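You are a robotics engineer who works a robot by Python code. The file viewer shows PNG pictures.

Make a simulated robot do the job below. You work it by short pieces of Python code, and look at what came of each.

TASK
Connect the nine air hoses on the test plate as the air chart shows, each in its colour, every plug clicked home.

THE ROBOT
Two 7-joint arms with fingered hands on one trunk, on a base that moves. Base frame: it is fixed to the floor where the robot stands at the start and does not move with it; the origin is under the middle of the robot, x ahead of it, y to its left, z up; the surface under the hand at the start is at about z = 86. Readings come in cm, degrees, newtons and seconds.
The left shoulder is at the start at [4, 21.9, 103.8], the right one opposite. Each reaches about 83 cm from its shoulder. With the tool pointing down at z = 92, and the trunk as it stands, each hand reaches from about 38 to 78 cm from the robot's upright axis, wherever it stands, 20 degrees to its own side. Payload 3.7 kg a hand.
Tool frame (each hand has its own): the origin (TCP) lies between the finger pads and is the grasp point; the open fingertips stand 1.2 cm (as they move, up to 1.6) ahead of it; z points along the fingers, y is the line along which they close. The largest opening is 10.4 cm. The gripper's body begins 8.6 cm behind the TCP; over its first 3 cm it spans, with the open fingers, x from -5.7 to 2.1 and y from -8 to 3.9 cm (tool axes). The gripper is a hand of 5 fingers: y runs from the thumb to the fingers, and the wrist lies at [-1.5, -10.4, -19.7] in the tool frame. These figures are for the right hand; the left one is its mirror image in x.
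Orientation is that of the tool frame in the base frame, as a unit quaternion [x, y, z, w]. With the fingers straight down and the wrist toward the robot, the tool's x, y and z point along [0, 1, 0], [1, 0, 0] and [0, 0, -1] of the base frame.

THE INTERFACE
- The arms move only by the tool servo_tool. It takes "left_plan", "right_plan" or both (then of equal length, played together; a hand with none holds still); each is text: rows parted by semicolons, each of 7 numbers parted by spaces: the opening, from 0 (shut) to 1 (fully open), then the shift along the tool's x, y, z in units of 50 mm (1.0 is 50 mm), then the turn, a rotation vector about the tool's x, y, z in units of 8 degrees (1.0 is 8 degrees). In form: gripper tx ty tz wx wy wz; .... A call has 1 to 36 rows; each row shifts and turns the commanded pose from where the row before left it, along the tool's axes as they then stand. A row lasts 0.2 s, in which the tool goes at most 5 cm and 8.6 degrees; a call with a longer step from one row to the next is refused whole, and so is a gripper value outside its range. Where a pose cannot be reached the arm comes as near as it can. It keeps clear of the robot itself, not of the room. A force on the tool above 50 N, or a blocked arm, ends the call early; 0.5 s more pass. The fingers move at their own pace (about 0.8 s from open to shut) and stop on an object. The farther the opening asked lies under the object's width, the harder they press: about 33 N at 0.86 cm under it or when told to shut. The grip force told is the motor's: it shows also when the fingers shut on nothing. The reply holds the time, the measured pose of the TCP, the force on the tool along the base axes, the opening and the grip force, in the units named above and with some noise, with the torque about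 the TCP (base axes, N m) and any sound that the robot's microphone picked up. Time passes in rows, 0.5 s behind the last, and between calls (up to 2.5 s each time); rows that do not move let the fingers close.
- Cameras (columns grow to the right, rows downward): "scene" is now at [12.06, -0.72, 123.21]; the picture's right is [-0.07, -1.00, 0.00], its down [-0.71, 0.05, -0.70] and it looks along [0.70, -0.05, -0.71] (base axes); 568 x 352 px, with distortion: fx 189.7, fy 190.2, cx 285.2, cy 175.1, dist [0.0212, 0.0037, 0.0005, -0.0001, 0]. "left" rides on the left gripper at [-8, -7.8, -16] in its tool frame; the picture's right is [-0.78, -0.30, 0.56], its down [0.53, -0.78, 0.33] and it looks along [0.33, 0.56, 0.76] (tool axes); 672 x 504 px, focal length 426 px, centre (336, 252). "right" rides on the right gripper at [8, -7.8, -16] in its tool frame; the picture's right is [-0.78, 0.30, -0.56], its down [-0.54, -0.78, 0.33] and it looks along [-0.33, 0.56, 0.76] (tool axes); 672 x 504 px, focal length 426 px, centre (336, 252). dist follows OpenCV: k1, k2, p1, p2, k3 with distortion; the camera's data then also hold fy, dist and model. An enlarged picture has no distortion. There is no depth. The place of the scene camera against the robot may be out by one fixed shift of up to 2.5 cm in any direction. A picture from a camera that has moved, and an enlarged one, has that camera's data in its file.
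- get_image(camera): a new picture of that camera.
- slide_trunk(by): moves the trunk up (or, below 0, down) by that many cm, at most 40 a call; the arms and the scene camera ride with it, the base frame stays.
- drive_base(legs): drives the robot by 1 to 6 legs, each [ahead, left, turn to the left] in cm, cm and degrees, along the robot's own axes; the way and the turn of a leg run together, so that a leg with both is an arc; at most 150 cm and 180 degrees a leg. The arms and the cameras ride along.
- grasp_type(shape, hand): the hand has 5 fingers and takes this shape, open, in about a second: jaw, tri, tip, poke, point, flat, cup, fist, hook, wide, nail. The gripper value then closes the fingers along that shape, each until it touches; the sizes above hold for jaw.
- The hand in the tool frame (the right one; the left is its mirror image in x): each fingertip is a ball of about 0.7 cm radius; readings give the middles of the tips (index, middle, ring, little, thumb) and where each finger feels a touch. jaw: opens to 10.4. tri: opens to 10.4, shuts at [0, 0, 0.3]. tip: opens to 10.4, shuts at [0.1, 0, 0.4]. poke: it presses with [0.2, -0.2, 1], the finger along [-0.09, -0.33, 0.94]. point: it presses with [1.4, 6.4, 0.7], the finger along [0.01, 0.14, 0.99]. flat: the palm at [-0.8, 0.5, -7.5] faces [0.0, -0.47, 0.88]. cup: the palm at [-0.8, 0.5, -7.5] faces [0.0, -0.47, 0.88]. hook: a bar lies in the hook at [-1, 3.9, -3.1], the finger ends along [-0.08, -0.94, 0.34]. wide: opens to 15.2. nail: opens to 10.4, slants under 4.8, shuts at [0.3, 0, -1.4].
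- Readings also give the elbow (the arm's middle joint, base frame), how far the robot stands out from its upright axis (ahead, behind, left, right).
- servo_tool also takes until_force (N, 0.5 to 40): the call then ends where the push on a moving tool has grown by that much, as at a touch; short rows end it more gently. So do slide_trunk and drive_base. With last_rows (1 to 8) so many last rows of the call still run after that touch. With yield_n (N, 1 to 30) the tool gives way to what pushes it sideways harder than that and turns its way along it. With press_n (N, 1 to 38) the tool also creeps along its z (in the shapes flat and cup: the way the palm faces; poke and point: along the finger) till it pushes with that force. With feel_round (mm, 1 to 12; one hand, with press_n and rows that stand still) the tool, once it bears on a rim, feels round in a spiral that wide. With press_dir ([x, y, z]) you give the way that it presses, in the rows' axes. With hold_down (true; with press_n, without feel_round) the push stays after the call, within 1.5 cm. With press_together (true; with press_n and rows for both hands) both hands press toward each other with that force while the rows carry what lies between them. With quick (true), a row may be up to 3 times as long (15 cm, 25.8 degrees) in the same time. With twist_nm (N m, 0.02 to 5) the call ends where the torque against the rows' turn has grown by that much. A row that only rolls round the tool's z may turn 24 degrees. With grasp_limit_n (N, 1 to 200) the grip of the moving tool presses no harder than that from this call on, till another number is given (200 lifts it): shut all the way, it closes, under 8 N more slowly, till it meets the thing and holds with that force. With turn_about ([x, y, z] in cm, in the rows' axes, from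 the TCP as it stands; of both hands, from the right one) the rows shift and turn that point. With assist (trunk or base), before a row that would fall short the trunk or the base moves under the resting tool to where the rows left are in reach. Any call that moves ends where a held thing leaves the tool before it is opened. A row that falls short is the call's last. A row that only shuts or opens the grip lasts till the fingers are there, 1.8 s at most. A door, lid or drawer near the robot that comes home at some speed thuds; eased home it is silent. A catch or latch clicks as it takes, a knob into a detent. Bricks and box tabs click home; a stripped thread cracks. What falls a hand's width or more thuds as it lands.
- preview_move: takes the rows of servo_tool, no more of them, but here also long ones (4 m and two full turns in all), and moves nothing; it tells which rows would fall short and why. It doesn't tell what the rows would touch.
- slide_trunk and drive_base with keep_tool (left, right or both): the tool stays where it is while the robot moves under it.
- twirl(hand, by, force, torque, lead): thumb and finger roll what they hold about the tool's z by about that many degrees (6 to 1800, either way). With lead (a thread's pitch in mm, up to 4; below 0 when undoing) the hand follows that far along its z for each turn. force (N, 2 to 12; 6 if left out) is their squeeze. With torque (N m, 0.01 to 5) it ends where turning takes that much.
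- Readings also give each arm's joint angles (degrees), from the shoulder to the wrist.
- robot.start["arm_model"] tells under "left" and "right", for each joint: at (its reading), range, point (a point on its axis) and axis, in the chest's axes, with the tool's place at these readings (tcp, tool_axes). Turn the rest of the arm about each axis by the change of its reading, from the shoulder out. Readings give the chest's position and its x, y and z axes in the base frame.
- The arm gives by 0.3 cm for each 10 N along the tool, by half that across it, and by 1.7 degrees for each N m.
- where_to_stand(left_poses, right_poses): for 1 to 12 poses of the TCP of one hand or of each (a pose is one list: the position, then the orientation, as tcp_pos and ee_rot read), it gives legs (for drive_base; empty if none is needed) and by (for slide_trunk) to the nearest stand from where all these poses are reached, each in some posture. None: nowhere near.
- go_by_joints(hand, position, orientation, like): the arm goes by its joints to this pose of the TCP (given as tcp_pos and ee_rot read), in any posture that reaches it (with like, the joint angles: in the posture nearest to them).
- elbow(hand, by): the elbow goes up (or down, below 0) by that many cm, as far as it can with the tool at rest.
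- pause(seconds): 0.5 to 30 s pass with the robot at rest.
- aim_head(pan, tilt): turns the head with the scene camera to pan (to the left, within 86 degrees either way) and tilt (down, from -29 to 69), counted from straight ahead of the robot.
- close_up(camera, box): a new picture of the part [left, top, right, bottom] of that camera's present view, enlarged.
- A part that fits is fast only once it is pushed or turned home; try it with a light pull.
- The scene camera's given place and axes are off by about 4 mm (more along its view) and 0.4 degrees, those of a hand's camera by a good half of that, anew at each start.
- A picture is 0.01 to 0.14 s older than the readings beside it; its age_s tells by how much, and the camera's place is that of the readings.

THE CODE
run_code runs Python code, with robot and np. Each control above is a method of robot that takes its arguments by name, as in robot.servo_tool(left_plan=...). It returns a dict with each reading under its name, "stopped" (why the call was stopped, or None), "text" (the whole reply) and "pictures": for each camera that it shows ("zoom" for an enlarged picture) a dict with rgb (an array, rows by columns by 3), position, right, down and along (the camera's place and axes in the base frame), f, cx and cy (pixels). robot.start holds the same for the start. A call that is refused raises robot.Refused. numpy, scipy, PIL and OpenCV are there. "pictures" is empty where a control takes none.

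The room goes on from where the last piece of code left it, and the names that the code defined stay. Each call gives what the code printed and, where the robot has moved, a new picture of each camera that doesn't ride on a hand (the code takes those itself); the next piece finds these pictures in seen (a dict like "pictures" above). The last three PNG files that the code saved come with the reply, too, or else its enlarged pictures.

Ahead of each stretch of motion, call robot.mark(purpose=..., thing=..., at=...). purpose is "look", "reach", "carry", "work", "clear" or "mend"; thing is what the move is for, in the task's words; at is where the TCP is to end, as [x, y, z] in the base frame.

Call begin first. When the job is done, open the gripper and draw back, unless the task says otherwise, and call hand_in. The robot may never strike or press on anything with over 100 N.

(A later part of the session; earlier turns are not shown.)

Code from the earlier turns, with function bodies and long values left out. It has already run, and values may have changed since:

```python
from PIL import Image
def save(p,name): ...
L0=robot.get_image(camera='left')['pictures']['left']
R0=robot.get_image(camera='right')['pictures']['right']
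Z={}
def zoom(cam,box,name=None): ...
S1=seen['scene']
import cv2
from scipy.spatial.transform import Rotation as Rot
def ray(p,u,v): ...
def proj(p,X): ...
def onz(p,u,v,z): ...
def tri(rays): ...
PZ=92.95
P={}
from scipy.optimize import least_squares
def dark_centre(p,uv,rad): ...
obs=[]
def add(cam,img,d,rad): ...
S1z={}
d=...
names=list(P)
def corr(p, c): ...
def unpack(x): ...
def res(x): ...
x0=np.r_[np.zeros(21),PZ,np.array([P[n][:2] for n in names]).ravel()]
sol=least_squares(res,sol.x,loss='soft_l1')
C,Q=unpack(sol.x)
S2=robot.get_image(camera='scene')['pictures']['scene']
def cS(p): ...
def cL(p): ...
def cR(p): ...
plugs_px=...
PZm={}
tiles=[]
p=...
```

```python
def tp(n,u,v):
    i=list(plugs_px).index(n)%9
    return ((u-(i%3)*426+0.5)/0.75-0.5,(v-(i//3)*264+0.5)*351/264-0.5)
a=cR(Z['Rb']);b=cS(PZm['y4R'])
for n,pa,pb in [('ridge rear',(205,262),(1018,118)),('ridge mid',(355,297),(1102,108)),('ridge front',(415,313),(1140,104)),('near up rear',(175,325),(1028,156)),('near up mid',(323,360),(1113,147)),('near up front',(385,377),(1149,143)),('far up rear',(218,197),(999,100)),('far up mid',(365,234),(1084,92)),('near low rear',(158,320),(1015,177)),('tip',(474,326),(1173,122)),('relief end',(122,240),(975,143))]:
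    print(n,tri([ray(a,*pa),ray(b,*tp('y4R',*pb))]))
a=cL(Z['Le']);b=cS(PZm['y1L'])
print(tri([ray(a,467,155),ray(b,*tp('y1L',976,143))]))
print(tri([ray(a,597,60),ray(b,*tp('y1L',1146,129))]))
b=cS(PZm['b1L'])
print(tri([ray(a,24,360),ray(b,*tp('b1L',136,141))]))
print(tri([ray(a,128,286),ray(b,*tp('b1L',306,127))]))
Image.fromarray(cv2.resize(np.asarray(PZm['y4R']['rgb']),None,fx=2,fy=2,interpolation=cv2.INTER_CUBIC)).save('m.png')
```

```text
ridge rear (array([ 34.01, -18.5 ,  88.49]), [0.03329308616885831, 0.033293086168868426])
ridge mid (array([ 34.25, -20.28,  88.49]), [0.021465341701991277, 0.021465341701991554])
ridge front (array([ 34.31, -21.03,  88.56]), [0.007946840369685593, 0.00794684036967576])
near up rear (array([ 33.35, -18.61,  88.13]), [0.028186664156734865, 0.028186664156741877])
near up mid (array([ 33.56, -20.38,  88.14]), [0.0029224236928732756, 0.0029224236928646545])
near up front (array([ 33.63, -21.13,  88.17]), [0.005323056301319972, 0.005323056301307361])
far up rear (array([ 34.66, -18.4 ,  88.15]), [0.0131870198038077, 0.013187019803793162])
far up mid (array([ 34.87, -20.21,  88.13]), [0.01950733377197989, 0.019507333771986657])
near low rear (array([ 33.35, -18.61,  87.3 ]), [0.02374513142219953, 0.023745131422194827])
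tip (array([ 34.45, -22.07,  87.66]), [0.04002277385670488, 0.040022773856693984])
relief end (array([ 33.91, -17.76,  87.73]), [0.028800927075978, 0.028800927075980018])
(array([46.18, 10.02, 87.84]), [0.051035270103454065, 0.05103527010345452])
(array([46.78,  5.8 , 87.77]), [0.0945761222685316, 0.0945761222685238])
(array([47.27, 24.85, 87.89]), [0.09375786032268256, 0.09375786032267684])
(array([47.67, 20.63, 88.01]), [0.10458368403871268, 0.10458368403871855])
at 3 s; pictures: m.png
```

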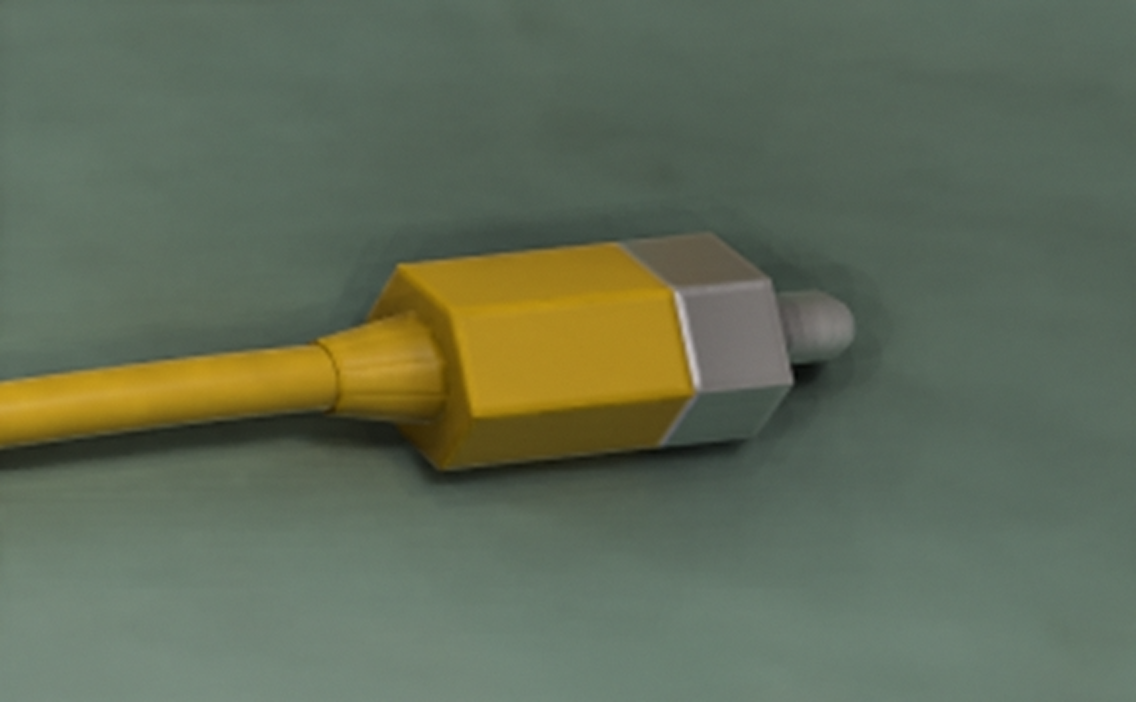

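```python
AZ=87.72
pts={'b1L':((136,141),(306,127)),'b1R':((720,136),(571,149)),'y1L':((976,143),(1146,129)),'y1R':((301,395),(156,409)),'b2L':((552,415),(756,394)),'b2R':((1150,393),(981,411)),'y2L':((122,678),(327,655)),'y2R':((731,655),(566,675)),'y3L':((956,680),(1194,652)),
'y3R':((318,130),(120,151)),'y4L':((528,151),(766,122)),'y4R':((1173,122),(975,143)),'rL':((83,416),(351,383)),'rR':((752,393),(536,417)),'b3F':((1036,368),(1094,421)),'b3N':((312,750),(146,590)),'b4F':((602,638),(672,690)),'b4N':((1290,764),(1075,600))}
PL={}
for n,(a,b) in pts.items():
    p=cS(PZm[n]);t=onz(p,*tp(n,*a),AZ);e=onz(p,*tp(n,*b),AZ)
    d=(t-e);L=np.linalg.norm(d);d/=L
    PL[n]=((t+e)/2-0.1*d,d)
    print(n,PL[n][0],'len %.2f'%L,'yaw %.1f'%np.degrees(np.arctan2(d[1],d[0])))
for a,b in [('b1L','b1R'),('y1L','y1R'),('b2L','b2R'),('y2L','y2R'),('y3L','y3R'),('y4L','y4R'),('rL','rR'),('b3F','b3N'),('b4F','b4N')]:
    print(a,np.linalg.norm(PL[a][0]-PL[b][0]))
p=cS(S2)
for n,uv,z in [('wall L',(355,288),87),('wall R',(1075,250),87),('front L',(0,758),87),('front m',(710,680),87),('front R',(1419,587),87),('plate FL',(440,415),87.8),('plate FR',(1072,369),87.8),('plate BL',(495,282),87.8),('plate BR',(965,258),87.8),('left edge',(0,715),87),('right edge',(1419,495),87)]:
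    print(n,onz(p,uv[0]/2.5-0.3,uv[1]/2.5-0.3,z))
print(onz(cS(PZm['b3F']),*tp('b3F',1000,348),87),onz(cS(PZm['b4F']),*tp('b4F',645,611),87))
print(onz(cS(PZm['b1L']),*tp('b1L',38,130),87),onz(cS(PZm['b1L']),*tp('b1L',400,108),87),onz(cS(PZm['y1R']),*tp('y1R',316,304),87))
conn=[('OUT','IN'),('1A','C2C'),('1B','C2O'),('2B','C1C'),('2A','C1O'),('3A','GC'),('3B','GO'),('4B','C3C'),('4A','C3O')]
for a,b in conn: print(a,b,np.linalg.norm(Q[a]-Q[b]))
```

```text
b1L [47.66 22.88 87.72] len 4.19 yaw 97.0
b1R [ 52.86 -21.95  87.72] len 4.27 yaw -82.7
y1L [46.53  7.9  87.72] len 4.24 yaw 96.7
y1R [ 51.78 -36.96  87.72] len 4.21 yaw -82.3
b2L [39.2  38.57 87.72] len 4.20 yaw 98.0
b2R [45.06 -6.18 87.72] len 4.26 yaw -81.8
y2L [36.74 20.91 87.72] len 4.25 yaw 98.1
y2R [ 43.46 -23.73  87.72] len 4.24 yaw -81.3
y3L [30.57 39.54 87.72] len 4.18 yaw 98.0
y3R [35.87 -5.3  87.72] len 4.31 yaw -82.9
y4L [28.97 25.01 87.72] len 4.23 yaw 97.7
y4R [ 34.14 -19.84  87.72] len 4.31 yaw -83.3
rL [24.7  36.58 87.72] len 4.22 yaw 97.4
rR [29.92 -8.29 87.72] len 4.24 yaw -83.4
b3F [ 82.42 -43.7   87.72] len 4.25 yaw 6.6
b3N [ 37.56 -46.57  87.72] len 4.19 yaw -173.9
b4F [ 83.37 -54.57  87.72] len 4.25 yaw 7.6
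b4N [ 38.44 -59.42  87.72] len 4.36 yaw -173.1
b1L 45.13324945968138
y1L 45.15986091542015
b2L 45.12812850209984
y2L 45.14346883920667
y3L 45.149398556883774
y4L 45.142532271958906
rL 45.16994366947397
b3F 44.949219601216946
b4F 45.1896139134414
wall L [76.54 51.24 87.  ]
wall R [ 88.89 -59.26  87.  ]
front L [20.09 42.47 87.  ]
front m [23.55 -0.28 87.  ]
front R [ 31.09 -54.46  87.  ]
plate FL [49.23 28.19 87.8 ]
plate FR [ 57.02 -42.08  87.8 ]
plate BL [77.19 31.24 87.8 ]
plate BR [ 84.82 -39.89  87.8 ]
left edge [22.4  44.83 87.  ]
right edge [ 39.84 -63.12  87.  ]
[ 87.83 -43.57  87.  ] [ 89.47 -58.32  87.  ]
[48.51 28.28 87.  ] [49.35 19.08 87.  ] [ 56.83 -42.39  87.  ]
OUT IN 15.537981470750578
1A C2C 19.245889866565335
1B C2O 16.143981922528855
2B C1C 26.249420167164367
2A C1O 33.41135295387553
3A GC 26.638518828418924
3B GO 19.468681025885243
4B C3C 14.590595320324834
4A C3O 20.49161801121292
at 3 s; pictures: none, as the robot has not moved
```

```python
robot.mark(purpose='reach',thing='red hose plugs',at=[24.7,36.6,87.8])
r=robot.grasp_type(shape='tip',hand='right')
r=robot.grasp_type(shape='tip',hand='left')
print(r['text'])
R1=robot.get_image(camera='right')['pictures']['right'];save(R1,'R1.png')
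p=zoom('scene',[350,0,520,105],'hr')
p=zoom('scene',[0,0,170,105],'hl')
```

```text
time_s: 4.6
left_tcp_pos: [38.62, 18.11, 114.87]
left_ee_rot: [0.707, 0.707, 0.0, 0.0]
left_force: [0.7, -0.6, 0.4]
left_ft_torque: [0.0, -0.01, -0.01]
left_grip_width: 9.78
left_gripper_force: 0.0
left_shape: tip
left_fingertips: [[-0.05, 5.86, 0.24], [0.88, -0.29, -4.23], [2.6, -0.68, -5.02], [3.71, -0.89, -5.48], [-0.03, -5.88, 0.14]]
left_joint angles: [119.2, 43.3, -60.0, 107.7, 92.1, -115.2, 63.4]
left_elbow: [24.85, 42.56, 116.69]
right_tcp_pos: [39.85, -15.27, 116.96]
right_ee_rot: [0.708, 0.706, 0.0, -0.001]
right_force: [0.5, 0.0, -0.3]
right_ft_torque: [0.0, -0.03, -0.01]
right_grip_width: 9.79
right_gripper_force: 0.0
right_shape: tip
right_fingertips: [[-0.02, 5.79, 0.26], [-0.92, -0.4, -4.72], [-2.56, -0.72, -5.53], [-3.55, -0.75, -6.22], [0.07, -5.97, 0.23]]
right_joint angles: [122.2, 37.0, -62.2, 101.0, 91.1, -115.2, 63.3]
right_elbow: [25.71, -39.8, 118.65]
trunk travel left (down, up): [-27.5, 19.6]
robot x, y, heading: [-0.21, 0.02, 0.1]
stands out: [46.5, 40.9, 50.0, 47.2]
chest position: [0.19, 0.08, 103.6]
chest axes: [[1.0, 0.0, -0.0011], [0.0, 1.0, -0.0002], [0.0011, 0.0002, 1.0]]
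head pan, tilt: [0.0, 45.9]
at 7 s; pictures: scene, R1.png, hr.png, hl.png
```

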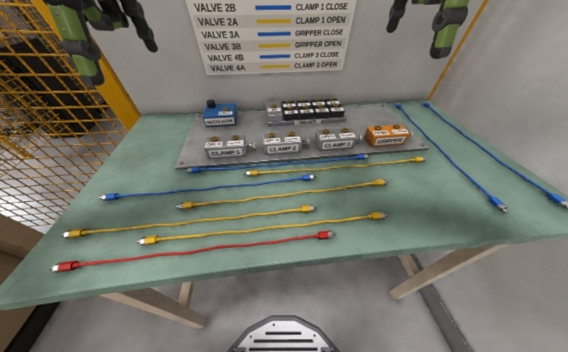

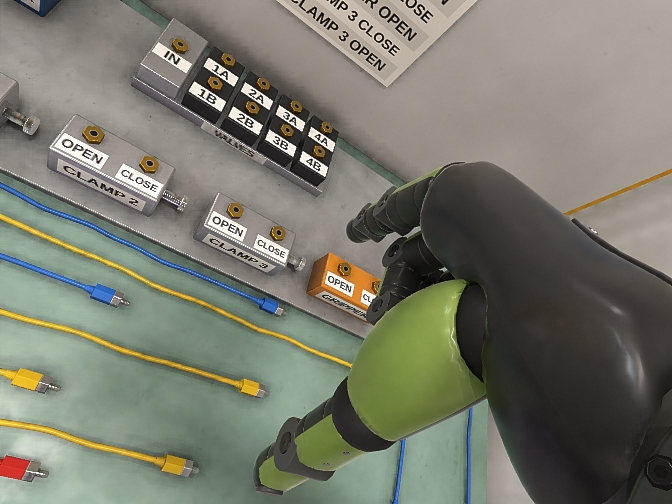

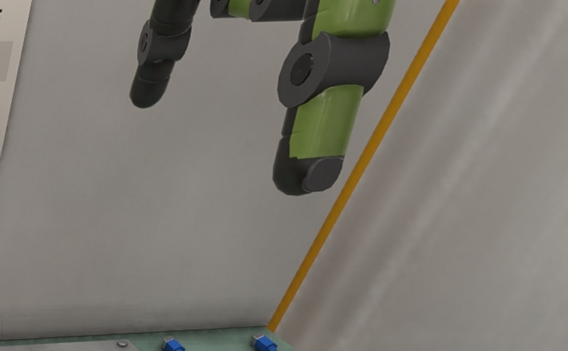

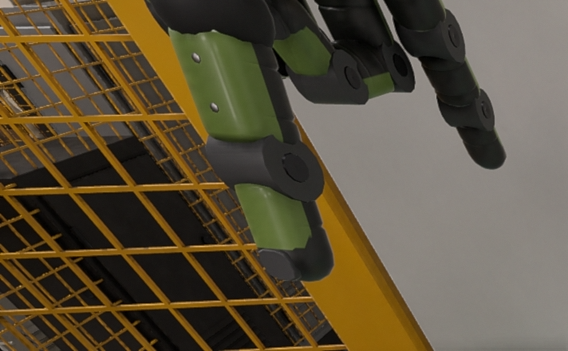

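```python
ST=r
def pose(r,h): return np.array(r[h+'_tcp_pos'],float),Rot.from_quat(r[h+'_ee_rot']).as_matrix()
def totool(r,h,X):
    p,R=pose(r,h);return R.T@(X-p)
pl,Rl=pose(r,'left')
def ontoolx(p,uv,r,h,x):
    o,d=ray(p,*uv);P0,R=pose(r,h);o=R.T@(o-P0);d=R.T@d
    return o+d*(x-o[0])/d[0]
for n,uv,x in [('DIP',(352,78),0.1),('DIPlow',(350,103),0.9),('PIP',(401,70),0.2),('PIPlow',(400,92),1.0),('idx tip',(487,153),-0.05),('thumb tip',(305,262),-0.03),('idx DIP',(484,107),-0.9),('idxPIP',(452,37),-1.0),('thumbIP',(295,165),-1.1)]:
    print(n,ontoolx(cS(Z['hl']),uv,r,'left',x))
print('thumb',totool(r,'left',tri([ray(cS(Z['hl']),295,165),ray(cL(L0),392,450)])[0]))
print('camL in S1',proj(cS(S1),L0['position']),'camR',proj(cS(S1),R0['position']))
AM=robot.start['arm_model']
def fk(h,q):
    m=AM[h];R=np.eye(3);t=np.zeros(3);pts=[];axs=[]
    for i in range(7):
        a=np.array(m['axis'][i]);a=a/np.linalg.norm(a);c=np.array(m['point'][i])
        pts.append(R@c+t);axs.append(R@a)
        Ri=Rot.from_rotvec(a*np.radians(q[i]-m['at'][i])).as_matrix()
        t=R@(c-Ri@c)+t;R=R@Ri
    return R@np.array(m['tcp'])+t,R@np.array(m['tool_axes']).T,np.array(pts),np.array(axs)
print(fk('right',r['right_joint angles'])[:2])
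print(fk('right',[0]*7)[:3])
Image.fromarray(cv2.resize(np.asarray(S1['rgb']),None,fx=2.5,fy=2.5,interpolation=cv2.INTER_CUBIC)).save('m.png')
```

```text
DIP [ 0.1   0.25 -3.61]
DIPlow [ 0.9   0.66 -2.87]
PIP [ 0.2   3.04 -3.42]
PIPlow [ 1.    3.62 -2.68]
idx tip [-0.05  5.7  -0.25]
thumb tip [-0.03 -5.86 -0.15]
idx DIP [-0.9   5.38 -1.91]
idxPIP [-1.    4.98 -4.11]
thumbIP [-1.1  -5.37 -2.54]
thumb [-1.36 -5.6  -2.59]
camL in S1 [131.97  34.94] camR [380.84   4.82]
(array([ 39.53, -15.33,  13.42]), array([[-0.,  1., -0.],
       [ 1.,  0.,  0.],
       [ 0., -0., -1.]]))
(array([  0.45, -20.4 , -82.99]), array([[-0. ,  0.8, -0.6],
       [ 1. ,  0. ,  0. ],
       [ 0. , -0.6, -0.8]]), array([[  3.88, -15.08,   0.06],
       [  3.88, -21.93,   0.06],
       [  3.88, -21.92,  -9.46],
       [  5.91, -21.93, -31.67],
       [  3.93, -21.92, -41.03],
       [  3.95, -21.91, -60.94],
       [  3.96, -21.91, -66.44]]))
at 7 s; pictures: m.png
```

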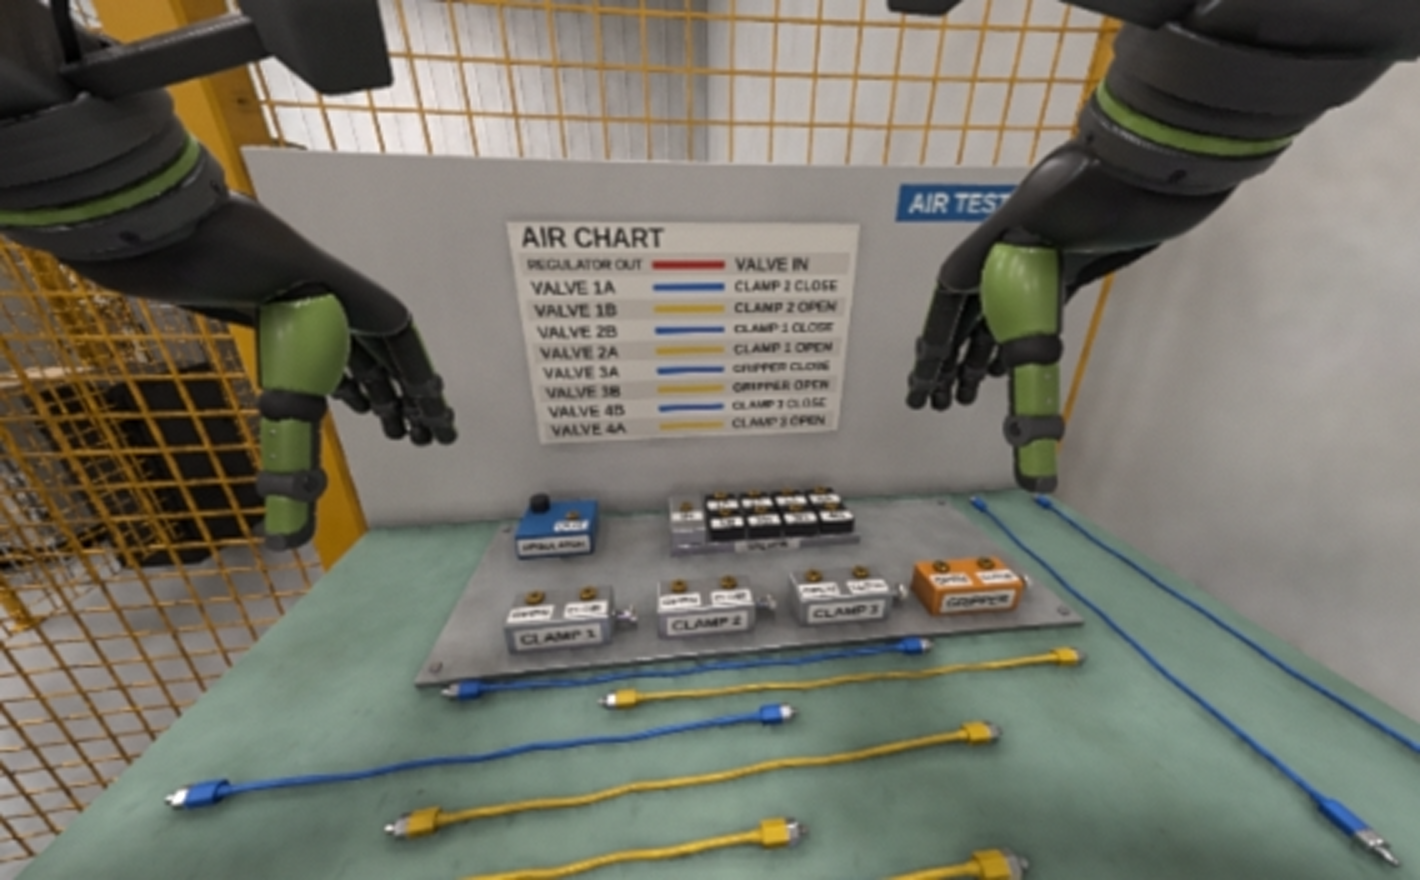

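```python
YAW=6.7
U=np.array([np.cos(np.radians(YAW)),np.sin(np.radians(YAW)),0]);V=np.array([-U[1],U[0],0]);ZZ=np.array([0,0,1.])
def uv(X): return np.array([X@U,X@V,X[2]])
def W(u,v,z): return u*U+v*V+z*ZZ
def Rz(a): return Rot.from_euler('z',a,degrees=True).as_matrix()
SG={'right':-1,'left':1}
def a_tool(h,th): return np.array([SG[h]*np.sin(np.radians(th)),0,np.cos(np.radians(th))])
def frame(a,y):
    a=a/np.linalg.norm(a);y=y-a*(y@a);y=y/np.linalg.norm(y);return np.array([a,y,np.cross(a,y)]).T
def Rfrom(at,aw,yw,yt=np.array([0,1.,0])): return frame(aw,yw)@frame(at,yt).T
def Rpick(h,d,th=44):
    y=np.cross(ZZ,d)*(1 if h=='right' else -1)
    return Rfrom(a_tool(h,th),d,y)
def Rins(h,psi,th=44,at=None): return Rfrom(a_tool(h,th) if at is None else at,-ZZ,Rz(psi)@U)
def ik(h,p,R,q0,n=60):
    lim=np.array(AM[h]['range']);q=np.array(q0,float)
    for it in range(n):
        t,Rc,pts,axs=fk(h,q)
        e=np.r_[(p-t)/20,Rot.from_matrix(R@Rc.T).as_rotvec()]
        if np.linalg.norm(e)<1e-3: break
        J=np.vstack([np.cross(axs,t-pts).T/20,axs.T])
        act=np.ones(7,bool)
        for k in range(2):
            Ja=J*act
            dq=np.degrees(Ja.T@np.linalg.solve(Ja@Ja.T+0.003*np.eye(6),e))
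            act=~(((q<=lim[:,0]+1e-6)&(dq<0))|((q>=lim[:,1]-1e-6)&(dq>0)))&act
        m=np.abs(dq).max()
        if m>20: dq*=20/m
        q=np.clip(q+dq,lim[:,0],lim[:,1])
    return q,np.linalg.norm(e)
def inchest(stand,p,R):
    # stand: u,v,heading,chest z
    c=W(stand[0],stand[1],stand[3]);Rc=Rz(stand[2]);c=c+Rc@np.array([0.4,0.06,0])
    return Rc.T@(p-c),Rc.T@R
rng=np.random.default_rng(0)
def sols(h,p,R,N=14):
    lim=np.array(AM[h]['range']);out=[]
    for i in range(N):
        q0=np.array(AM[h]['at']) if i==0 else rng.uniform(lim[:,0],lim[:,1])*0.6+np.array([20,15,0,30,0,0,0])
        q,e=ik(h,p,R,q0)
        if e<2e-3: out.append((np.minimum(q-lim[:,0],lim[:,1]-q).min(),q))
    return sorted(out,key=lambda t:-t[0])
for n in PL: print(n,uv(PL[n][0]))
p=cS(S2)
for n,px in [('legL',(505,815)),('legR',(985,748)),('base front',(712,790)),('base l',(570,878)),('rail',(1040,650)),('rail2',(1160,878)),('leftbar',(40,878)),('leftbar2',(140,765))]:
    print(n,uv(onz(p,px[0]/2.5,px[1]/2.5,0)),uv(onz(p,px[0]/2.5,px[1]/2.5,25)))
for ub in (-20,-14):
  for h,n in (('left','rL'),('right','rR')):
    s=sols(h,*inchest((ub,11,YAW,108),PL[n][0],Rpick(h,PL[n][1])))
    print(ub,h,[(round(m),q.round()) for m,q in s[:4]])
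for h,n in (('left','OUT'),('right','IN')):
    s=sols(h,*inchest((4,2,YAW,108),Q[n]+[0,0,1.6],Rins(h,0)))
    print(h,[(round(m),q.round()) for m,q in s[:4]])
```

```text
b1L [50.01 17.16 87.72]
b1R [ 49.94 -27.97  87.72]
y1L [47.13  2.41 87.72]
y1R [ 47.11 -42.75  87.72]
b2L [43.43 33.73 87.72]
b2R [ 44.03 -11.39  87.72]
y2L [38.93 16.49 87.72]
y2R [ 40.39 -28.63  87.72]
y3L [34.97 35.7  87.72]
y3R [35.   -9.45 87.72]
y4L [31.69 21.46 87.72]
y4R [ 31.6  -23.68  87.72]
rL [28.8  33.45 87.72]
rR [ 28.75 -11.72  87.72]
b3F [ 76.75 -53.02  87.72]
b3N [ 31.87 -50.63  87.72]
b4F [ 76.43 -63.92  87.72]
b4N [ 31.24 -63.5   87.72]
legL [29.78 37.83  0.  ] [26.29 29.71 25.  ]
legR [ 29.28 -63.83   0.  ] [ 25.89 -51.2   25.  ]
base front [28.57 -3.87  0.  ] [25.32 -3.48 25.  ]
base l [18.94 24.01  0.  ] [17.66 18.71 25.  ]
rail [ 47.22 -87.93   0.  ] [ 40.17 -70.38  25.  ]
rail2 [  7.31 -85.08   0.  ] [  8.4  -68.11  25.  ]
leftbar [ 33.27 118.61  -0.  ] [29.07 94.01 25.  ]
leftbar2 [ 48.96 114.03   0.  ] [41.55 90.36 25.  ]
-20 left [(11, array([  26.,  -12.,  -16.,  113.,  -52., -100.,  -26.])), (7, array([  97.,   31., -109.,  113.,   44., -108.,   65.])), (3, array([  91.,   32., -102.,  113.,   39., -112.,   61.])), (2, array([ 23., -21., -10., 113., -59., -91., -32.]))]
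-20 right [(10, array([ 101.,   31., -113.,  114.,   46., -105.,   67.])), (8, array([  98.,   32., -110.,  114.,   44., -107.,   65.])), (7, array([ 24., -16., -13., 114., -55., -96., -30.])), (4, array([  92.,   33., -104.,  114.,   40., -111.,   61.]))]
-14 left [(8, array([  19.,   -8.,  -23.,  126.,  -54., -107.,  -27.])), (6, array([ 16., -17., -18., 126., -60., -99., -33.])), (3, array([ 102.,   30., -115.,  126.,   51., -112.,   78.])), (2, array([ 101.,   31., -114.,  126.,   50., -113.,   77.]))]
-14 right [(9, array([  18.,   -9.,  -22.,  126.,  -54., -106.,  -29.])), (3, array([ 102.,   32., -115.,  126.,   50., -112.,   77.])), (3, array([  21.,   -3.,  -26.,  126.,  -50., -112.,  -24.])), (2, array([  22.,   -2.,  -26.,  126.,  -48., -113.,  -23.]))]
left [(54, array([ 81.,  31., -74.,  64.,  92., -43.,  42.])), (53, array([ 81.,  30., -73.,  64.,  91., -44.,  42.])), (52, array([ 76.,  29., -62.,  64.,  83., -49.,  41.])), (50, array([ 72.,  27., -55.,  64.,  78., -53.,  40.]))]
right [(50, array([ 76.,  27., -63.,  62.,  83., -49.,  41.])), (49, array([ 74.,  26., -58.,  62.,  80., -51.,  41.])), (40, array([ 64.,  17., -31.,  62.,  60., -64.,  35.])), (33, array([  80.,   28.,  -70.,   62.,  -92.,   45., -139.]))]
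at 7 s; pictures: none, as the robot has not moved
```

```python
def best(h,p,R,q0s=None):
    lim=np.array(AM[h]['range']);out=[]
    for q0 in (q0s or [[100,32,-110,110,45,-100,65],[75,35,-90,100,30,-100,40],[50,20,-50,100,-10,-100,0],[25,0,-20,110,-50,-95,-25],[70,30,-60,70,80,-55,40]]):
        q,e=ik(h,p,R,q0)
        if e<2e-3: out.append((np.minimum(q-lim[:,0],lim[:,1]-q).min(),q))
    return sorted(out,key=lambda t:-t[0])
for cz in (104,112,120):
  for d in (55,48,42,36,30):
    s=best('right',*inchest((28.8-d,11,YAW,cz),PL['rR'][0],Rpick('right',PL['rR'][1])))
    print(cz,d,[(round(m),q.round().astype(int).tolist()) for m,q in s[:4]])
for cz in (104,112,120):
  for ub in (0,4,8):
    for psi in (0,-30):
      s=best('right',*inchest((ub,-8,YAW,cz),Q['1A']+[0,0,1.6],Rins('right',psi)))
      print('1A',cz,ub,psi,[(round(m),q.round().astype(int).tolist()) for m,q in s[:1]])
```

```text
104 55 [(16, [103, 28, -110, 101, 48, -99, 56]), (14, [39, -9, -14, 101, -46, -101, -25]), (9, [93, 30, -96, 101, 39, -106, 48]), (4, [84, 31, -85, 101, 31, -111, 41])]
104 48 [(7, [31, -9, -18, 117, -50, -108, -30]), (7, [104, 32, -109, 117, 50, -108, 64]), (1, [96, 34, -100, 117, 44, -114, 59]), (1, [34, -2, -23, 117, -44, -114, -24])]
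104 42 [(1, [107, 33, -112, 129, 55, -114, 75]), (1, [25, -9, -23, 129, -55, -114, -34]), (1, [106, 33, -111, 129, 55, -114, 74]), (0, [26, -8, -23, 129, -54, -115, -34])]
104 36 [(3, [116, 28, -119, 140, 66, -112, 91]), (1, [115, 29, -118, 140, 66, -114, 90]), (1, [114, 29, -117, 140, 65, -114, 90]), (1, [18, -13, -27, 140, -65, -114, -42])]
104 30 []
112 55 [(19, [95, 26, -114, 98, 42, -96, 62]), (16, [30, -7, -16, 98, -45, -93, -16]), (13, [84, 29, -100, 98, 31, -102, 53]), (10, [77, 30, -90, 98, 25, -105, 47])]
112 48 [(17, [20, -6, -20, 114, -48, -98, -19]), (10, [95, 30, -115, 114, 42, -105, 71]), (3, [82, 34, -100, 114, 31, -112, 60]), (0, [32, 15, -39, 114, -27, -115, 2])]
112 42 [(12, [12, -5, -24, 126, -52, -103, -21]), (2, [94, 31, -115, 126, 43, -113, 79]), (1, [93, 32, -114, 126, 42, -114, 78]), (0, [20, 8, -33, 126, -41, -115, -9])]
112 36 [(7, [4, -4, -29, 137, -57, -106, -23]), (3, [7, 2, -33, 137, -54, -112, -18]), (3, [104, 24, -128, 137, 54, -112, 99]), (1, [102, 25, -126, 137, 53, -114, 97])]
112 30 []
120 55 [(24, [86, 23, -118, 91, 36, -91, 67]), (18, [75, 27, -102, 91, 24, -97, 57]), (18, [23, -5, -17, 91, -46, -84, -6]), (16, [69, 28, -94, 91, 19, -99, 52])]
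120 48 [(19, [12, -4, -20, 107, -48, -88, -8]), (14, [86, 27, -120, 107, 35, -101, 76]), (8, [73, 31, -103, 107, 23, -107, 64]), (7, [31, 22, -51, 107, -20, -108, 21])]
120 42 [(21, [3, -2, -24, 119, -51, -91, -9]), (6, [85, 28, -122, 119, 34, -109, 84]), (1, [24, 25, -52, 119, -24, -114, 21]), (0, [72, 33, -107, 119, 23, -115, 72])]
120 36 [(15, [-7, 0, -28, 129, -55, -93, -8]), (1, [9, 21, -46, 128, -39, -114, 12]), (1, [87, 24, -129, 129, 39, -114, 98]), (0, [86, 25, -128, 129, 38, -115, 97])]
120 30 [(7, [-17, 3, -33, 137, -61, -94, -5]), (2, [92, 12, -140, 137, 50, -113, 120]), (1, [91, 12, -140, 137, 50, -114, 120]), (1, [-1, 21, -48, 137, -49, -114, 10])]
1A 104 0 0 []
1A 104 0 -30 [(36, [88, 13, -77, 53, 52, -51, 93])]
1A 104 4 0 [(41, [86, 18, -72, 49, 91, -47, 40])]
1A 104 4 -30 [(43, [87, 20, -78, 70, 48, -56, 103])]
1A 104 8 0 [(49, [85, 26, -74, 66, 85, -46, 53])]
1A 104 8 -30 [(48, [87, 25, -79, 83, 45, -61, 110])]
1A 112 0 0 []
1A 112 0 -30 [(36, [81, 13, -80, 53, 46, -44, 98])]
1A 112 4 0 [(41, [79, 18, -74, 48, 92, -40, 36])]
1A 112 4 -30 [(43, [80, 20, -81, 69, 40, -50, 108])]
1A 112 8 0 [(49, [78, 26, -77, 66, 83, -38, 51])]
1A 112 8 -30 [(48, [79, 25, -81, 82, 36, -55, 115])]
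1A 120 0 0 []
1A 120 0 -30 [(34, [74, 11, -82, 47, 41, -35, 101])]
1A 120 4 0 [(38, [72, 15, -75, 41, 98, -33, 25])]
1A 120 4 -30 [(41, [72, 18, -83, 64, 32, -42, 112])]
1A 120 8 0 [(47, [72, 24, -81, 61, 86, -29, 45])]
1A 120 8 -30 [(46, [71, 23, -84, 78, 27, -49, 119])]
at 7 s; pictures: none, as the robot has not moved
```

```python
def brief(r,hands=('left','right')):
    print('t',r['time_s'],'stopped:',r['stopped'],'| base',r['robot x, y, heading'],'chest z',r['chest position'][2])
    for h in hands:
        print(' ',h,'uvz',uv(np.array(r[h+'_tcp_pos'])),'F',r[h+'_force'],'T',r[h+'_ft_torque'],'w',r[h+'_grip_width'],'gf',r[h+'_gripper_force'],'q',np.round(r[h+'_joint angles']).astype(int).tolist())
    known=('time_s','left_','right_','trunk travel','robot x','stands out','chest ','head pan')
    for l in r['text'].split('\n'):
        if l.strip() and (not l.startswith(known) or 'touch' in l): print('  >>',l)
def drive_to(u,v,hd=YAW,**kw):
    global ST
    x,y,a=ST['robot x, y, heading']
    d=Rz(-a)@(W(u,v,0)-np.array([x,y,0]));t=np.radians(hd-a)
    if abs(t)>1e-4:
        Vm=np.array([[np.sin(t),-(1-np.cos(t))],[1-np.cos(t),np.sin(t)]])/t
        d=np.linalg.solve(Vm,d[:2])
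    ST=robot.drive_base(legs=[[round(float(d[0]),2),round(float(d[1]),2),round(float(hd-a),2)]],**kw)
    brief(ST);print('  base uv',uv(np.r_[ST['robot x, y, heading'][:2],0]))
    return ST
robot.mark(purpose='reach',thing='red hose plugs',at=[24.7,36.6,87.8])
ST=robot.slide_trunk(by=14,keep_tool='both');brief(ST)
drive_to(-24,11)
```

```text
t 9.8 stopped: None | base [-0.21, 0.02, 0.1] chest z 117.59
  left uvz [ 40.52  13.46 114.8 ] F [-0.4, 0.7, -0.1] T [0.0, -0.04, -0.02] w 9.78 gf 0.0 q [104, 53, -65, 130, 83, -103, 73]
  right uvz [ 37.56 -19.96 116.79] F [0.1, -0.6, 0.1] T [-0.01, -0.01, 0.03] w 9.79 gf 0.1 q [108, 47, -67, 124, 84, -105, 74]
t 12.6 stopped: None | base [-25.26, 8.28, 6.6] chest z 117.51
  left uvz [ 14.87  29.02 114.95] F [0.1, 0.4, -0.5] T [0.0, 0.03, 0.01] w 9.78 gf 0.0 q [104, 53, -65, 130, 83, -103, 73]
  right uvz [ 16.01  -4.55 117.05] F [-0.2, 1.1, 0.1] T [0.0, 0.02, 0.0] w 9.79 gf 0.0 q [108, 47, -67, 124, 84, -105, 74]
  base uv [-24.12  11.17   0.  ]
at 13 s; pictures: scene
```

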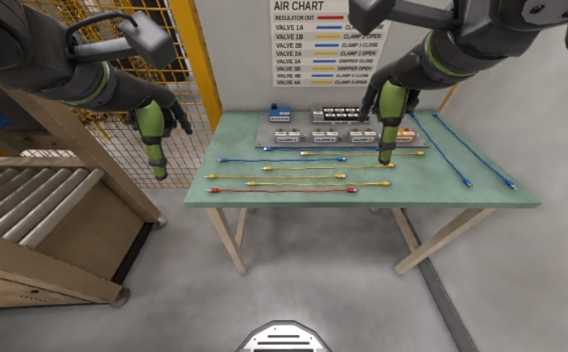

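```python
from scipy.spatial.transform import Slerp
from scipy.ndimage import gaussian_filter1d
GRIP={'left':1.0,'right':1.0}
GT=np.array([0,0,0.3])   # pinch point in the tool frame
def tcp_for(G,R,gt=GT): return np.array(G,float)-R@gt
def build(wps,step=3.5,astep=7.0,smooth=True,ease=True,start=None):
    """wps: {hand:[(pos,R,grip or None),...]} same count for each hand"""
    hs=list(wps);K=len(wps[hs[0]])
    full={}
    for h in hs:
        p,R=start[h] if start and h in start else pose(ST,h)
        L=[(p,R,GRIP[h])]
        for w in wps[h]:
            L.append((np.array(w[0],float) if w[0] is not None else L[-1][0],w[1] if w[1] is not None else L[-1][1],w[2] if len(w)>2 and w[2] is not None else L[-1][2]))
        full[h]=L
    cost=[]
    for k in range(K):
        c=0.05
        for h in hs:
            a,b=full[h][k],full[h][k+1]
            c=max(c,np.linalg.norm(b[0]-a[0])/step,np.degrees(Rot.from_matrix(a[1].T@b[1]).magnitude())/astep)
        cost.append(c)
    T=np.r_[0,np.cumsum(cost)];tot=T[-1]
    if ease and tot>1.5:
        N=int(np.ceil(tot+1.4));w=np.ones(N);w[0]=0.55;w[-1]=0.35;
        if N>3: w[-2]=0.75
        s=np.cumsum(w)/w.sum()*tot
    else:
        N=int(np.ceil(tot-1e-9));s=np.arange(1,N+1)/N*tot
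    out={}
    for h in hs:
        L=full[h];M=400;sd=np.linspace(0,tot,M)
        Pd=np.array([np.interp(sd,T,[l[0][i] for l in L]) for i in range(3)]).T
        qd=Slerp(T,Rot.from_matrix([l[1] for l in L]))(np.clip(sd,0,tot)).as_quat()
        for i in range(1,M):
            if qd[i]@qd[i-1]<0: qd[i]*=-1
        if smooth and K>1:
            sig=min(0.6,min(cost)/2.5)/tot*M
            def sm(A):
                B=np.vstack([2*A[0]-A[:0:-1],A,2*A[-1]-A[-2::-1]])
                return gaussian_filter1d(B,max(sig,0.1),axis=0)[M-1:2*M-1]
            Pd=sm(Pd);qd=sm(qd)
        ps=np.array([np.interp(s,sd,Pd[:,i]) for i in range(3)]).T
        qs=np.array([np.interp(s,sd,qd[:,i]) for i in range(4)]).T
        gs=np.interp(s,T,[l[2] for l in L])
        rows=[];p,R=L[0][0],L[0][1]
        for pp,qq,g in zip(ps,qs,gs):
            R2=Rot.from_quat(qq).as_matrix()
            rows.append([g,*(R.T@(pp-p)/5),*(np.degrees(Rot.from_matrix(R.T@R2).as_rotvec())/8)])
            p,R=pp,R2
        out[h]=rows
    return out
def txt(rows): return '; '.join(' '.join('%.4f'%x for x in r) for r in rows)
def preview(wps,**k):
    rows=build(wps,**k);n=len(list(rows.values())[0])
    if n>36:
        rows=build(wps,step=k.get('step',3.5)*n/33,astep=k.get('astep',7)*n/33)
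    r=robot.preview_move(**{h+'_plan':txt(v) for h,v in rows.items()})
    print(n,'rows:',r['text'][:900]);return r
def run(rows,**kw):
    global ST
    n=len(list(rows.values())[0])
    parts=int(np.ceil(n/36));sz=int(np.ceil(n/parts))
    for i in range(0,n,sz):
        ST=robot.servo_tool(**{h+'_plan':txt(v[i:i+sz]) for h,v in rows.items()},**kw)
        for h in rows: GRIP[h]=float(rows[h][min(i+sz,n)-1][0])
        if ST['stopped']: break
    brief(ST,list(rows));return ST
def move(wps,step=3.5,astep=7.0,smooth=True,ease=True,hold=0,start=None,**kw):
    rows=build(wps,step,astep,smooth,ease,start)
    for h in rows: rows[h]+=[[rows[h][-1][0],0,0,0,0,0,0]]*hold
    r=run(rows,**kw)
    for h in wps:
        w=wps[h][-1];p,R=pose(ST,h)
        if w[0] is not None: print('   err',h,uv(p-w[0]),'deg %.1f'%np.degrees(Rot.from_matrix(R.T@w[1]).magnitude()) if w[1] is not None else '')
    return r
TH=44
def pregrasp(h,n,up,g=0.26,back=0.15):
    c,d=PL[n];R=Rpick(h,d,TH);return (tcp_for(c-back*d+ZZ*up,R),R,g)
wp={'left':[pregrasp('left','rL',4.0)],'right':[pregrasp('right','rR',4.0)]}
r=preview(wp)
print({k:v for k,v in r.items() if k not in('text',)})
```

```text
10 rows: every row is in reach
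left fingertips at the last pose, as now bent (base frame): [[30.5, 37.1, 91.9], [24.7, 33.4, 95.9], [24.3, 33.9, 97.6], [24.2, 34.2, 98.9], [18.8, 35.6, 91.9]]
right fingertips at the last pose, as now bent (base frame): [[35.6, -7.3, 91.9], [29.1, -5.1, 95.9], [28.9, -5.7, 97.6], [28.8, -6.0, 98.9], [23.9, -8.7, 91.9]]
{'stopped': None, 'every row is in reach': '', 'left fingertips at the last pose, as now bent (base frame)': [[30.5, 37.1, 91.9], [24.7, 33.4, 95.9], [24.3, 33.9, 97.6], [24.2, 34.2, 98.9], [18.8, 35.6, 91.9]], 'right fingertips at the last pose, as now bent (base frame)': [[35.6, -7.3, 91.9], [29.1, -5.1, 95.9], [28.9, -5.7, 97.6], [28.8, -6.0, 98.9], [23.9, -8.7, 91.9]], 'pictures': {}}
at 15 s; pictures: scene
```

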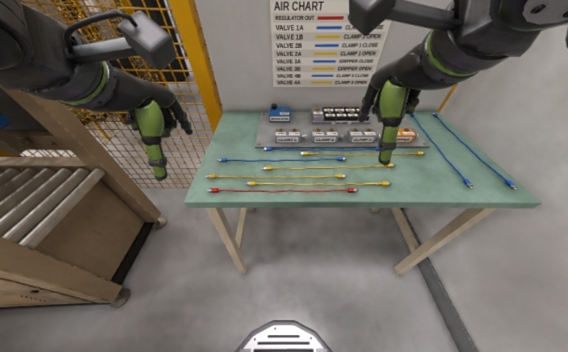

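```python
robot.mark(purpose='reach',thing='red hose plugs',at=wp['left'][-1][0].round(1).tolist())
move(wp)
print(ST['left_fingertips'],ST['right_fingertips'])
def img(h):
    p=robot.get_image(camera=h)['pictures'][h];return p
IL=img('left');IR=img('right')
Image.fromarray(np.hstack([IL['rgb'],IR['rgb']])).save('m.png')
```

```text
t 18.8 stopped: None | base [-25.25, 8.28, 6.6] chest z 117.79
  left uvz [28.75 33.02 91.98] F [-0.2, -0.9, -0.1] T [-0.01, -0.01, -0.01] w 2.44 gf 0.1 q [86, 29, -106, 102, 34, -104, 61]
  right uvz [ 28.79 -11.34  92.  ] F [0.2, -0.3, 1.2] T [0.04, 0.05, -0.01] w 2.73 gf 0.1 q [89, 28, -109, 103, 37, -102, 63]
  >> left joints allow a turn about the tool's z of: [150.0, -80.0]
  >> right joints allow a turn about the tool's z of: [80.0, -150.0]
   err left [-0.06 -0.06  0.05] deg 0.1
   err right [0.04 0.02 0.07] deg 0.3
[[0.04, 2.01, 0.47], [0.86, -0.33, -4.72], [2.55, -0.69, -5.54], [3.59, -0.79, -6.24], [-0.02, -2.2, 0.29]] [[0.0, 2.02, 0.41], [-0.92, -0.4, -4.72], [-2.56, -0.72, -5.53], [-3.55, -0.75, -6.22], [0.0, -2.21, 0.27]]
at 19 s; pictures: scene, m.png
```

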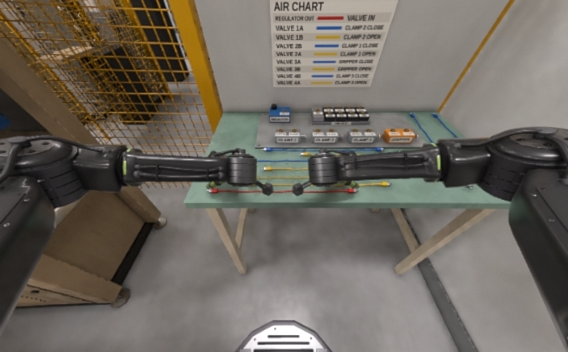

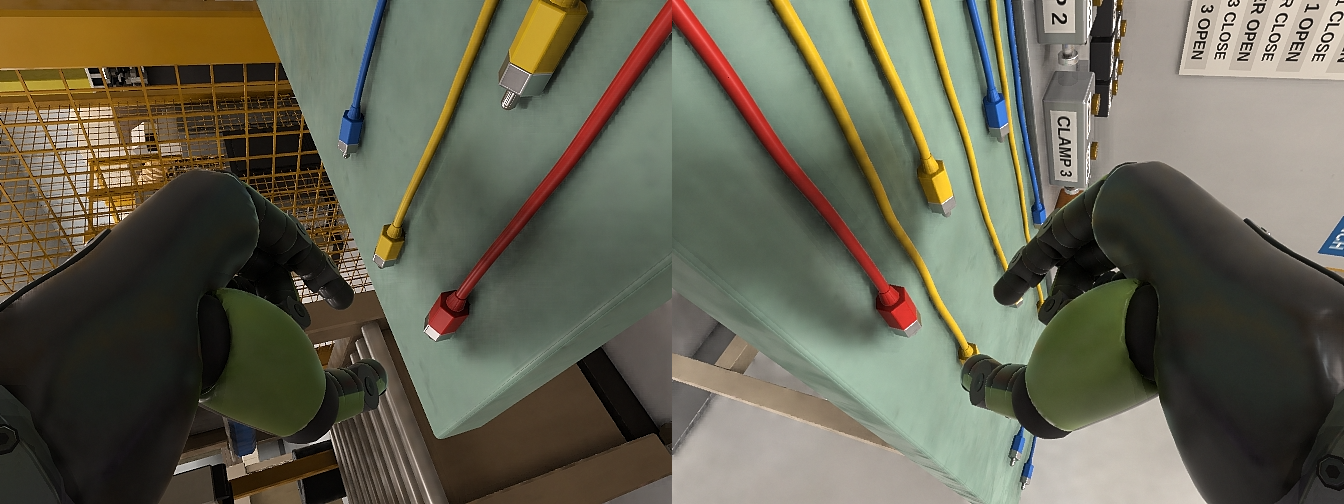

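```python
RH=0.79;S_R,S_M,S_F,S_T,S_E=-1.3,0.52,1.3,2.3,-2.1
def cH(h,p): return corr(p,C['L' if h=='left' else 'R'])
def projN(p,X):
    d=np.asarray(X,float)-p['position'];z=d@p['along']
    return np.stack([p['cx']+p['f']*(d@p['right'])/z,p['cy']+p['f']*(d@p['down'])/z],-1)
def plug_edges(c,F,cam,nose=True):
    # F columns: axis, flat normal, third
    a,f,e=F.T;o=cam-c
    an=np.radians(30+60*np.arange(6));vx=RH*(np.outer(np.cos(an),f)+np.outer(np.sin(an),e))
    nn=np.outer(np.cos(an+np.pi/6),f)+np.outer(np.sin(an+np.pi/6),e)
    vis=(nn@o-RH*0.866)>0.04*np.linalg.norm(o)
    rear=o@a<S_R;front=o@a>S_F
    E=[]
    for i in range(6):
        j=(i+1)%6
        if vis[i] or vis[i-1]: E.append((vx[i]+S_R*a,vx[i]+S_F*a))
        if vis[i] or rear: E.append((vx[i]+S_R*a,vx[j]+S_R*a))
        if vis[i]: E.append((vx[i]+S_M*a,vx[j]+S_M*a))
        if vis[i] or front: E.append((vx[i]+S_F*a,vx[j]+S_F*a))
    s=np.cross(a,o);s/=np.linalg.norm(s)
    for sg in (1,-1):
        if nose: E.append((sg*0.24*s+S_F*a,sg*0.24*s+(S_T-0.22)*a))
        E.append((sg*0.42*s+S_R*a,sg*0.27*s+S_E*a))
    return c+np.array(E)
def overlay(p,c,F,col=(0,255,255),im=None):
    im=np.ascontiguousarray(p['rgb']).copy() if im is None else im
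    for e in projN(p,plug_edges(c,F,p['position'])):
        cv2.line(im,tuple((e[0]*16).round().astype(int)),tuple((e[1]*16).round().astype(int)),col,1,cv2.LINE_AA,4)
    t=projN(p,c+S_T*F[:,0]);cv2.circle(im,tuple(t.round().astype(int)),2,(255,0,255),-1)
    return im
def zoom_at(cam,X,half_cm=3.2,base=None):
    if base is None: base=img(cam)
    q=cS(base) if cam=='scene' else cH(cam,base)
    c=proj(q,X);dist=(X-q['position'])@q['along']
    H,Wd=base['rgb'].shape[:2]
    hw=max(half_cm/dist*q['f']*Wd/H,Wd/24);hw=min(hw,Wd/2-1);hh=hw*H/Wd
    l=int(np.clip(c[0]-hw,0,Wd-2*hw-1));t=int(np.clip(c[1]-hh,0,H-2*hh-1))
    p=robot.close_up(camera=cam,box=[l,t,l+int(2*hw),t+int(2*hh)])['pictures']['zoom']
    return cS(p) if cam=='scene' else cH(cam,p)
def Fof(d): return frame(d,np.cross(ZZ,d))
zl=zoom_at('left',PL['rL'][0],2.2,IL);zr=zoom_at('right',PL['rR'][0],2.2,IR)
Image.fromarray(np.hstack([overlay(zl,PL['rL'][0],Fof(PL['rL'][1])),overlay(zr,PL['rR'][0],Fof(PL['rR'][1]))])).save('m.png')
```

```text
at 19 s; pictures: m.png
```

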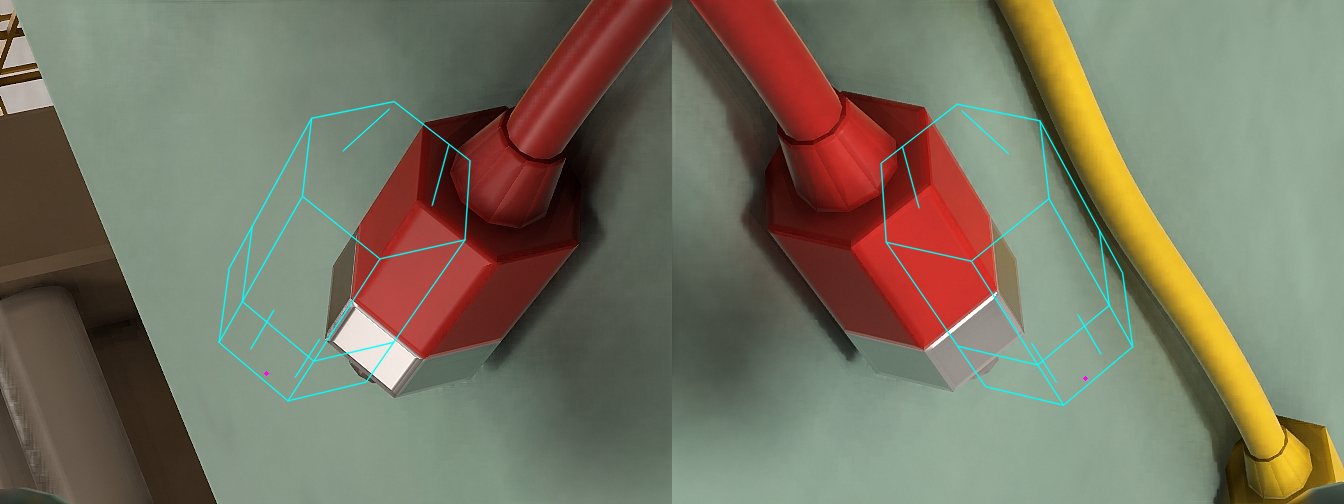

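```python
from scipy.optimize import minimize
def grads(p,sig):
    im=np.sqrt(np.asarray(p['rgb']).astype(np.float32)+8)
    im=cv2.GaussianBlur(im,(0,0),sig)
    return cv2.Sobel(im,cv2.CV_32F,1,0)*sig/8,cv2.Sobel(im,cv2.CV_32F,0,1)*sig/8
def samples(p,c,F,nose=True,per=0.1):
    E=plug_edges(c,F,p['position'],nose);e2=projN(p,E);pts=[];ns=[];ws=[]
    t=np.linspace(0.06,0.94,12)[:,None]
    d=e2[:,1]-e2[:,0];L=np.linalg.norm(d,axis=1)+1e-9
    pts=(e2[:,None,0]+t[None]*d[:,None]).reshape(-1,2)
    ns=np.repeat(np.stack([-d[:,1],d[:,0]],1)/L[:,None],12,0)
    return pts,ns,np.repeat(L,12)
def score(G,pts,ns,w,mask=None):
    x=pts[...,0].astype(np.float32);y=pts[...,1].astype(np.float32)
    if x.ndim==1: x=x[None];y=y[None]
    gx=cv2.remap(G[0],x,y,cv2.INTER_LINEAR);gy=cv2.remap(G[1],x,y,cv2.INTER_LINEAR)
    n=np.linalg.norm(gx*ns[None,:,0,None]+gy*ns[None,:,1,None],axis=2)
    t=np.linalg.norm(-gx*ns[None,:,1,None]+gy*ns[None,:,0,None],axis=2)
    s=np.sqrt(np.maximum(n-t,0)+0.01)-0.1
    return (s*w).sum(1)/w.sum()
def shift_fit(p,c,F,rng_cm=1.5):
    dist=(c-p['position'])@p['along'];ppc=p['f']/dist
    pts,ns,w=samples(p,c,F);off=np.zeros(2)
    for sig,R_,n in ((max(0.05*ppc,1),rng_cm*ppc,int(rng_cm/0.05)),(max(0.02*ppc,1),0.1*ppc,7),(max(0.01*ppc,0.8),0.03*ppc,6)):
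        G=grads(p,sig);g=np.linspace(-R_,R_,2*n+1);O=np.array(np.meshgrid(g,g)).reshape(2,-1).T+off
        s=score(G,pts[None]+O[:,None],ns,w);off=O[s.argmax()]
    return c+(p['right']*off[0]+p['down']*off[1])/ppc,s.max()
PO=[]  # plug observations: cam, raw picture, name, pixel
def rawzoom(cam,X,half,base):
    q=cS(base) if cam=='scene' else cH(cam,base)
    c=proj(q,X);dist=(X-q['position'])@q['along'];H,Wd=base['rgb'].shape[:2]
    if dist<0 or not(5<c[0]<Wd-5 and 5<c[1]<H-5): return None
    hw=max(half/dist*q['f']*Wd/H,Wd/24);hw=min(hw,Wd/2-1);hh=hw*H/Wd
    l=int(np.clip(c[0]-hw,0,Wd-2*hw-1));t=int(np.clip(c[1]-hh,0,H-2*hh-1))
    return robot.close_up(camera=cam,box=[l,t,l+int(2*hw),t+int(2*hh)])['pictures']['zoom']
tiles=[]
def crop(im,c,hw,sz=200):
    M=np.array([[sz/2/hw,0,sz/2-c[0]*sz/2/hw],[0,sz/2/hw,sz/2-c[1]*sz/2/hw]])
    return cv2.warpAffine(im,M,(sz,sz),flags=cv2.INTER_AREA)
def obs_plug(cam,p,n,dz=0,rng_cm=1.2):
    q=corr(p,C[cam]);c,d=PL[n];c=c+ZZ*dz
    c2,s=shift_fit(q,c,Fof(d),rng_cm)
    c2,s=shift_fit(q,c2,Fof(d),0.15)
    PO.append((cam,{k:v for k,v in p.items()},n,projN(q,c2)))
    t=crop(overlay(q,c2,Fof(d)),projN(q,c2),2.8*q['f']/((c2-q['position'])@q['along']))
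    cv2.putText(t,'%d %s %s %.2f'%(len(PO)-1,cam,n,s),(3,12),0,0.45,(255,255,255),1);tiles.append(t)
def sheet(tiles,name,cols=7):
    T=tiles+[np.zeros_like(tiles[0])]*((-len(tiles))%cols)
    Image.fromarray(np.vstack([np.hstack(T[i:i+cols]) for i in range(0,len(T),cols)])).save(name)
for n in PL: obs_plug('S',PZm[n],n,0,0.5)
obs_plug('R',Z['Rb'],'y4R',0,0.5);obs_plug('R',Z['Rd'],'b1R',0,0.5);obs_plug('L',Z['Le'],'b1L',0,0.5);obs_plug('L',Z['Le'],'y1L',0,0.5)
obs_plug('L',L0,'y2L',0,0.5)
for n in ('b2R','y2R','y3R'): obs_plug('R',R0,n,0,0.5)
for h,cam,base,ns in (('left','L',IL,('rL','y3L','y4L','b2L')),('right','R',IR,('rR','y3R','b2R','b1R'))):
    for n in ns:
        p=rawzoom(h,PL[n][0]-ZZ,3,base)
        if p is not None: obs_plug(cam,p,n,-1)
sheet(tiles,'m.png')
```

```text
at 19 s; pictures: m.png
```

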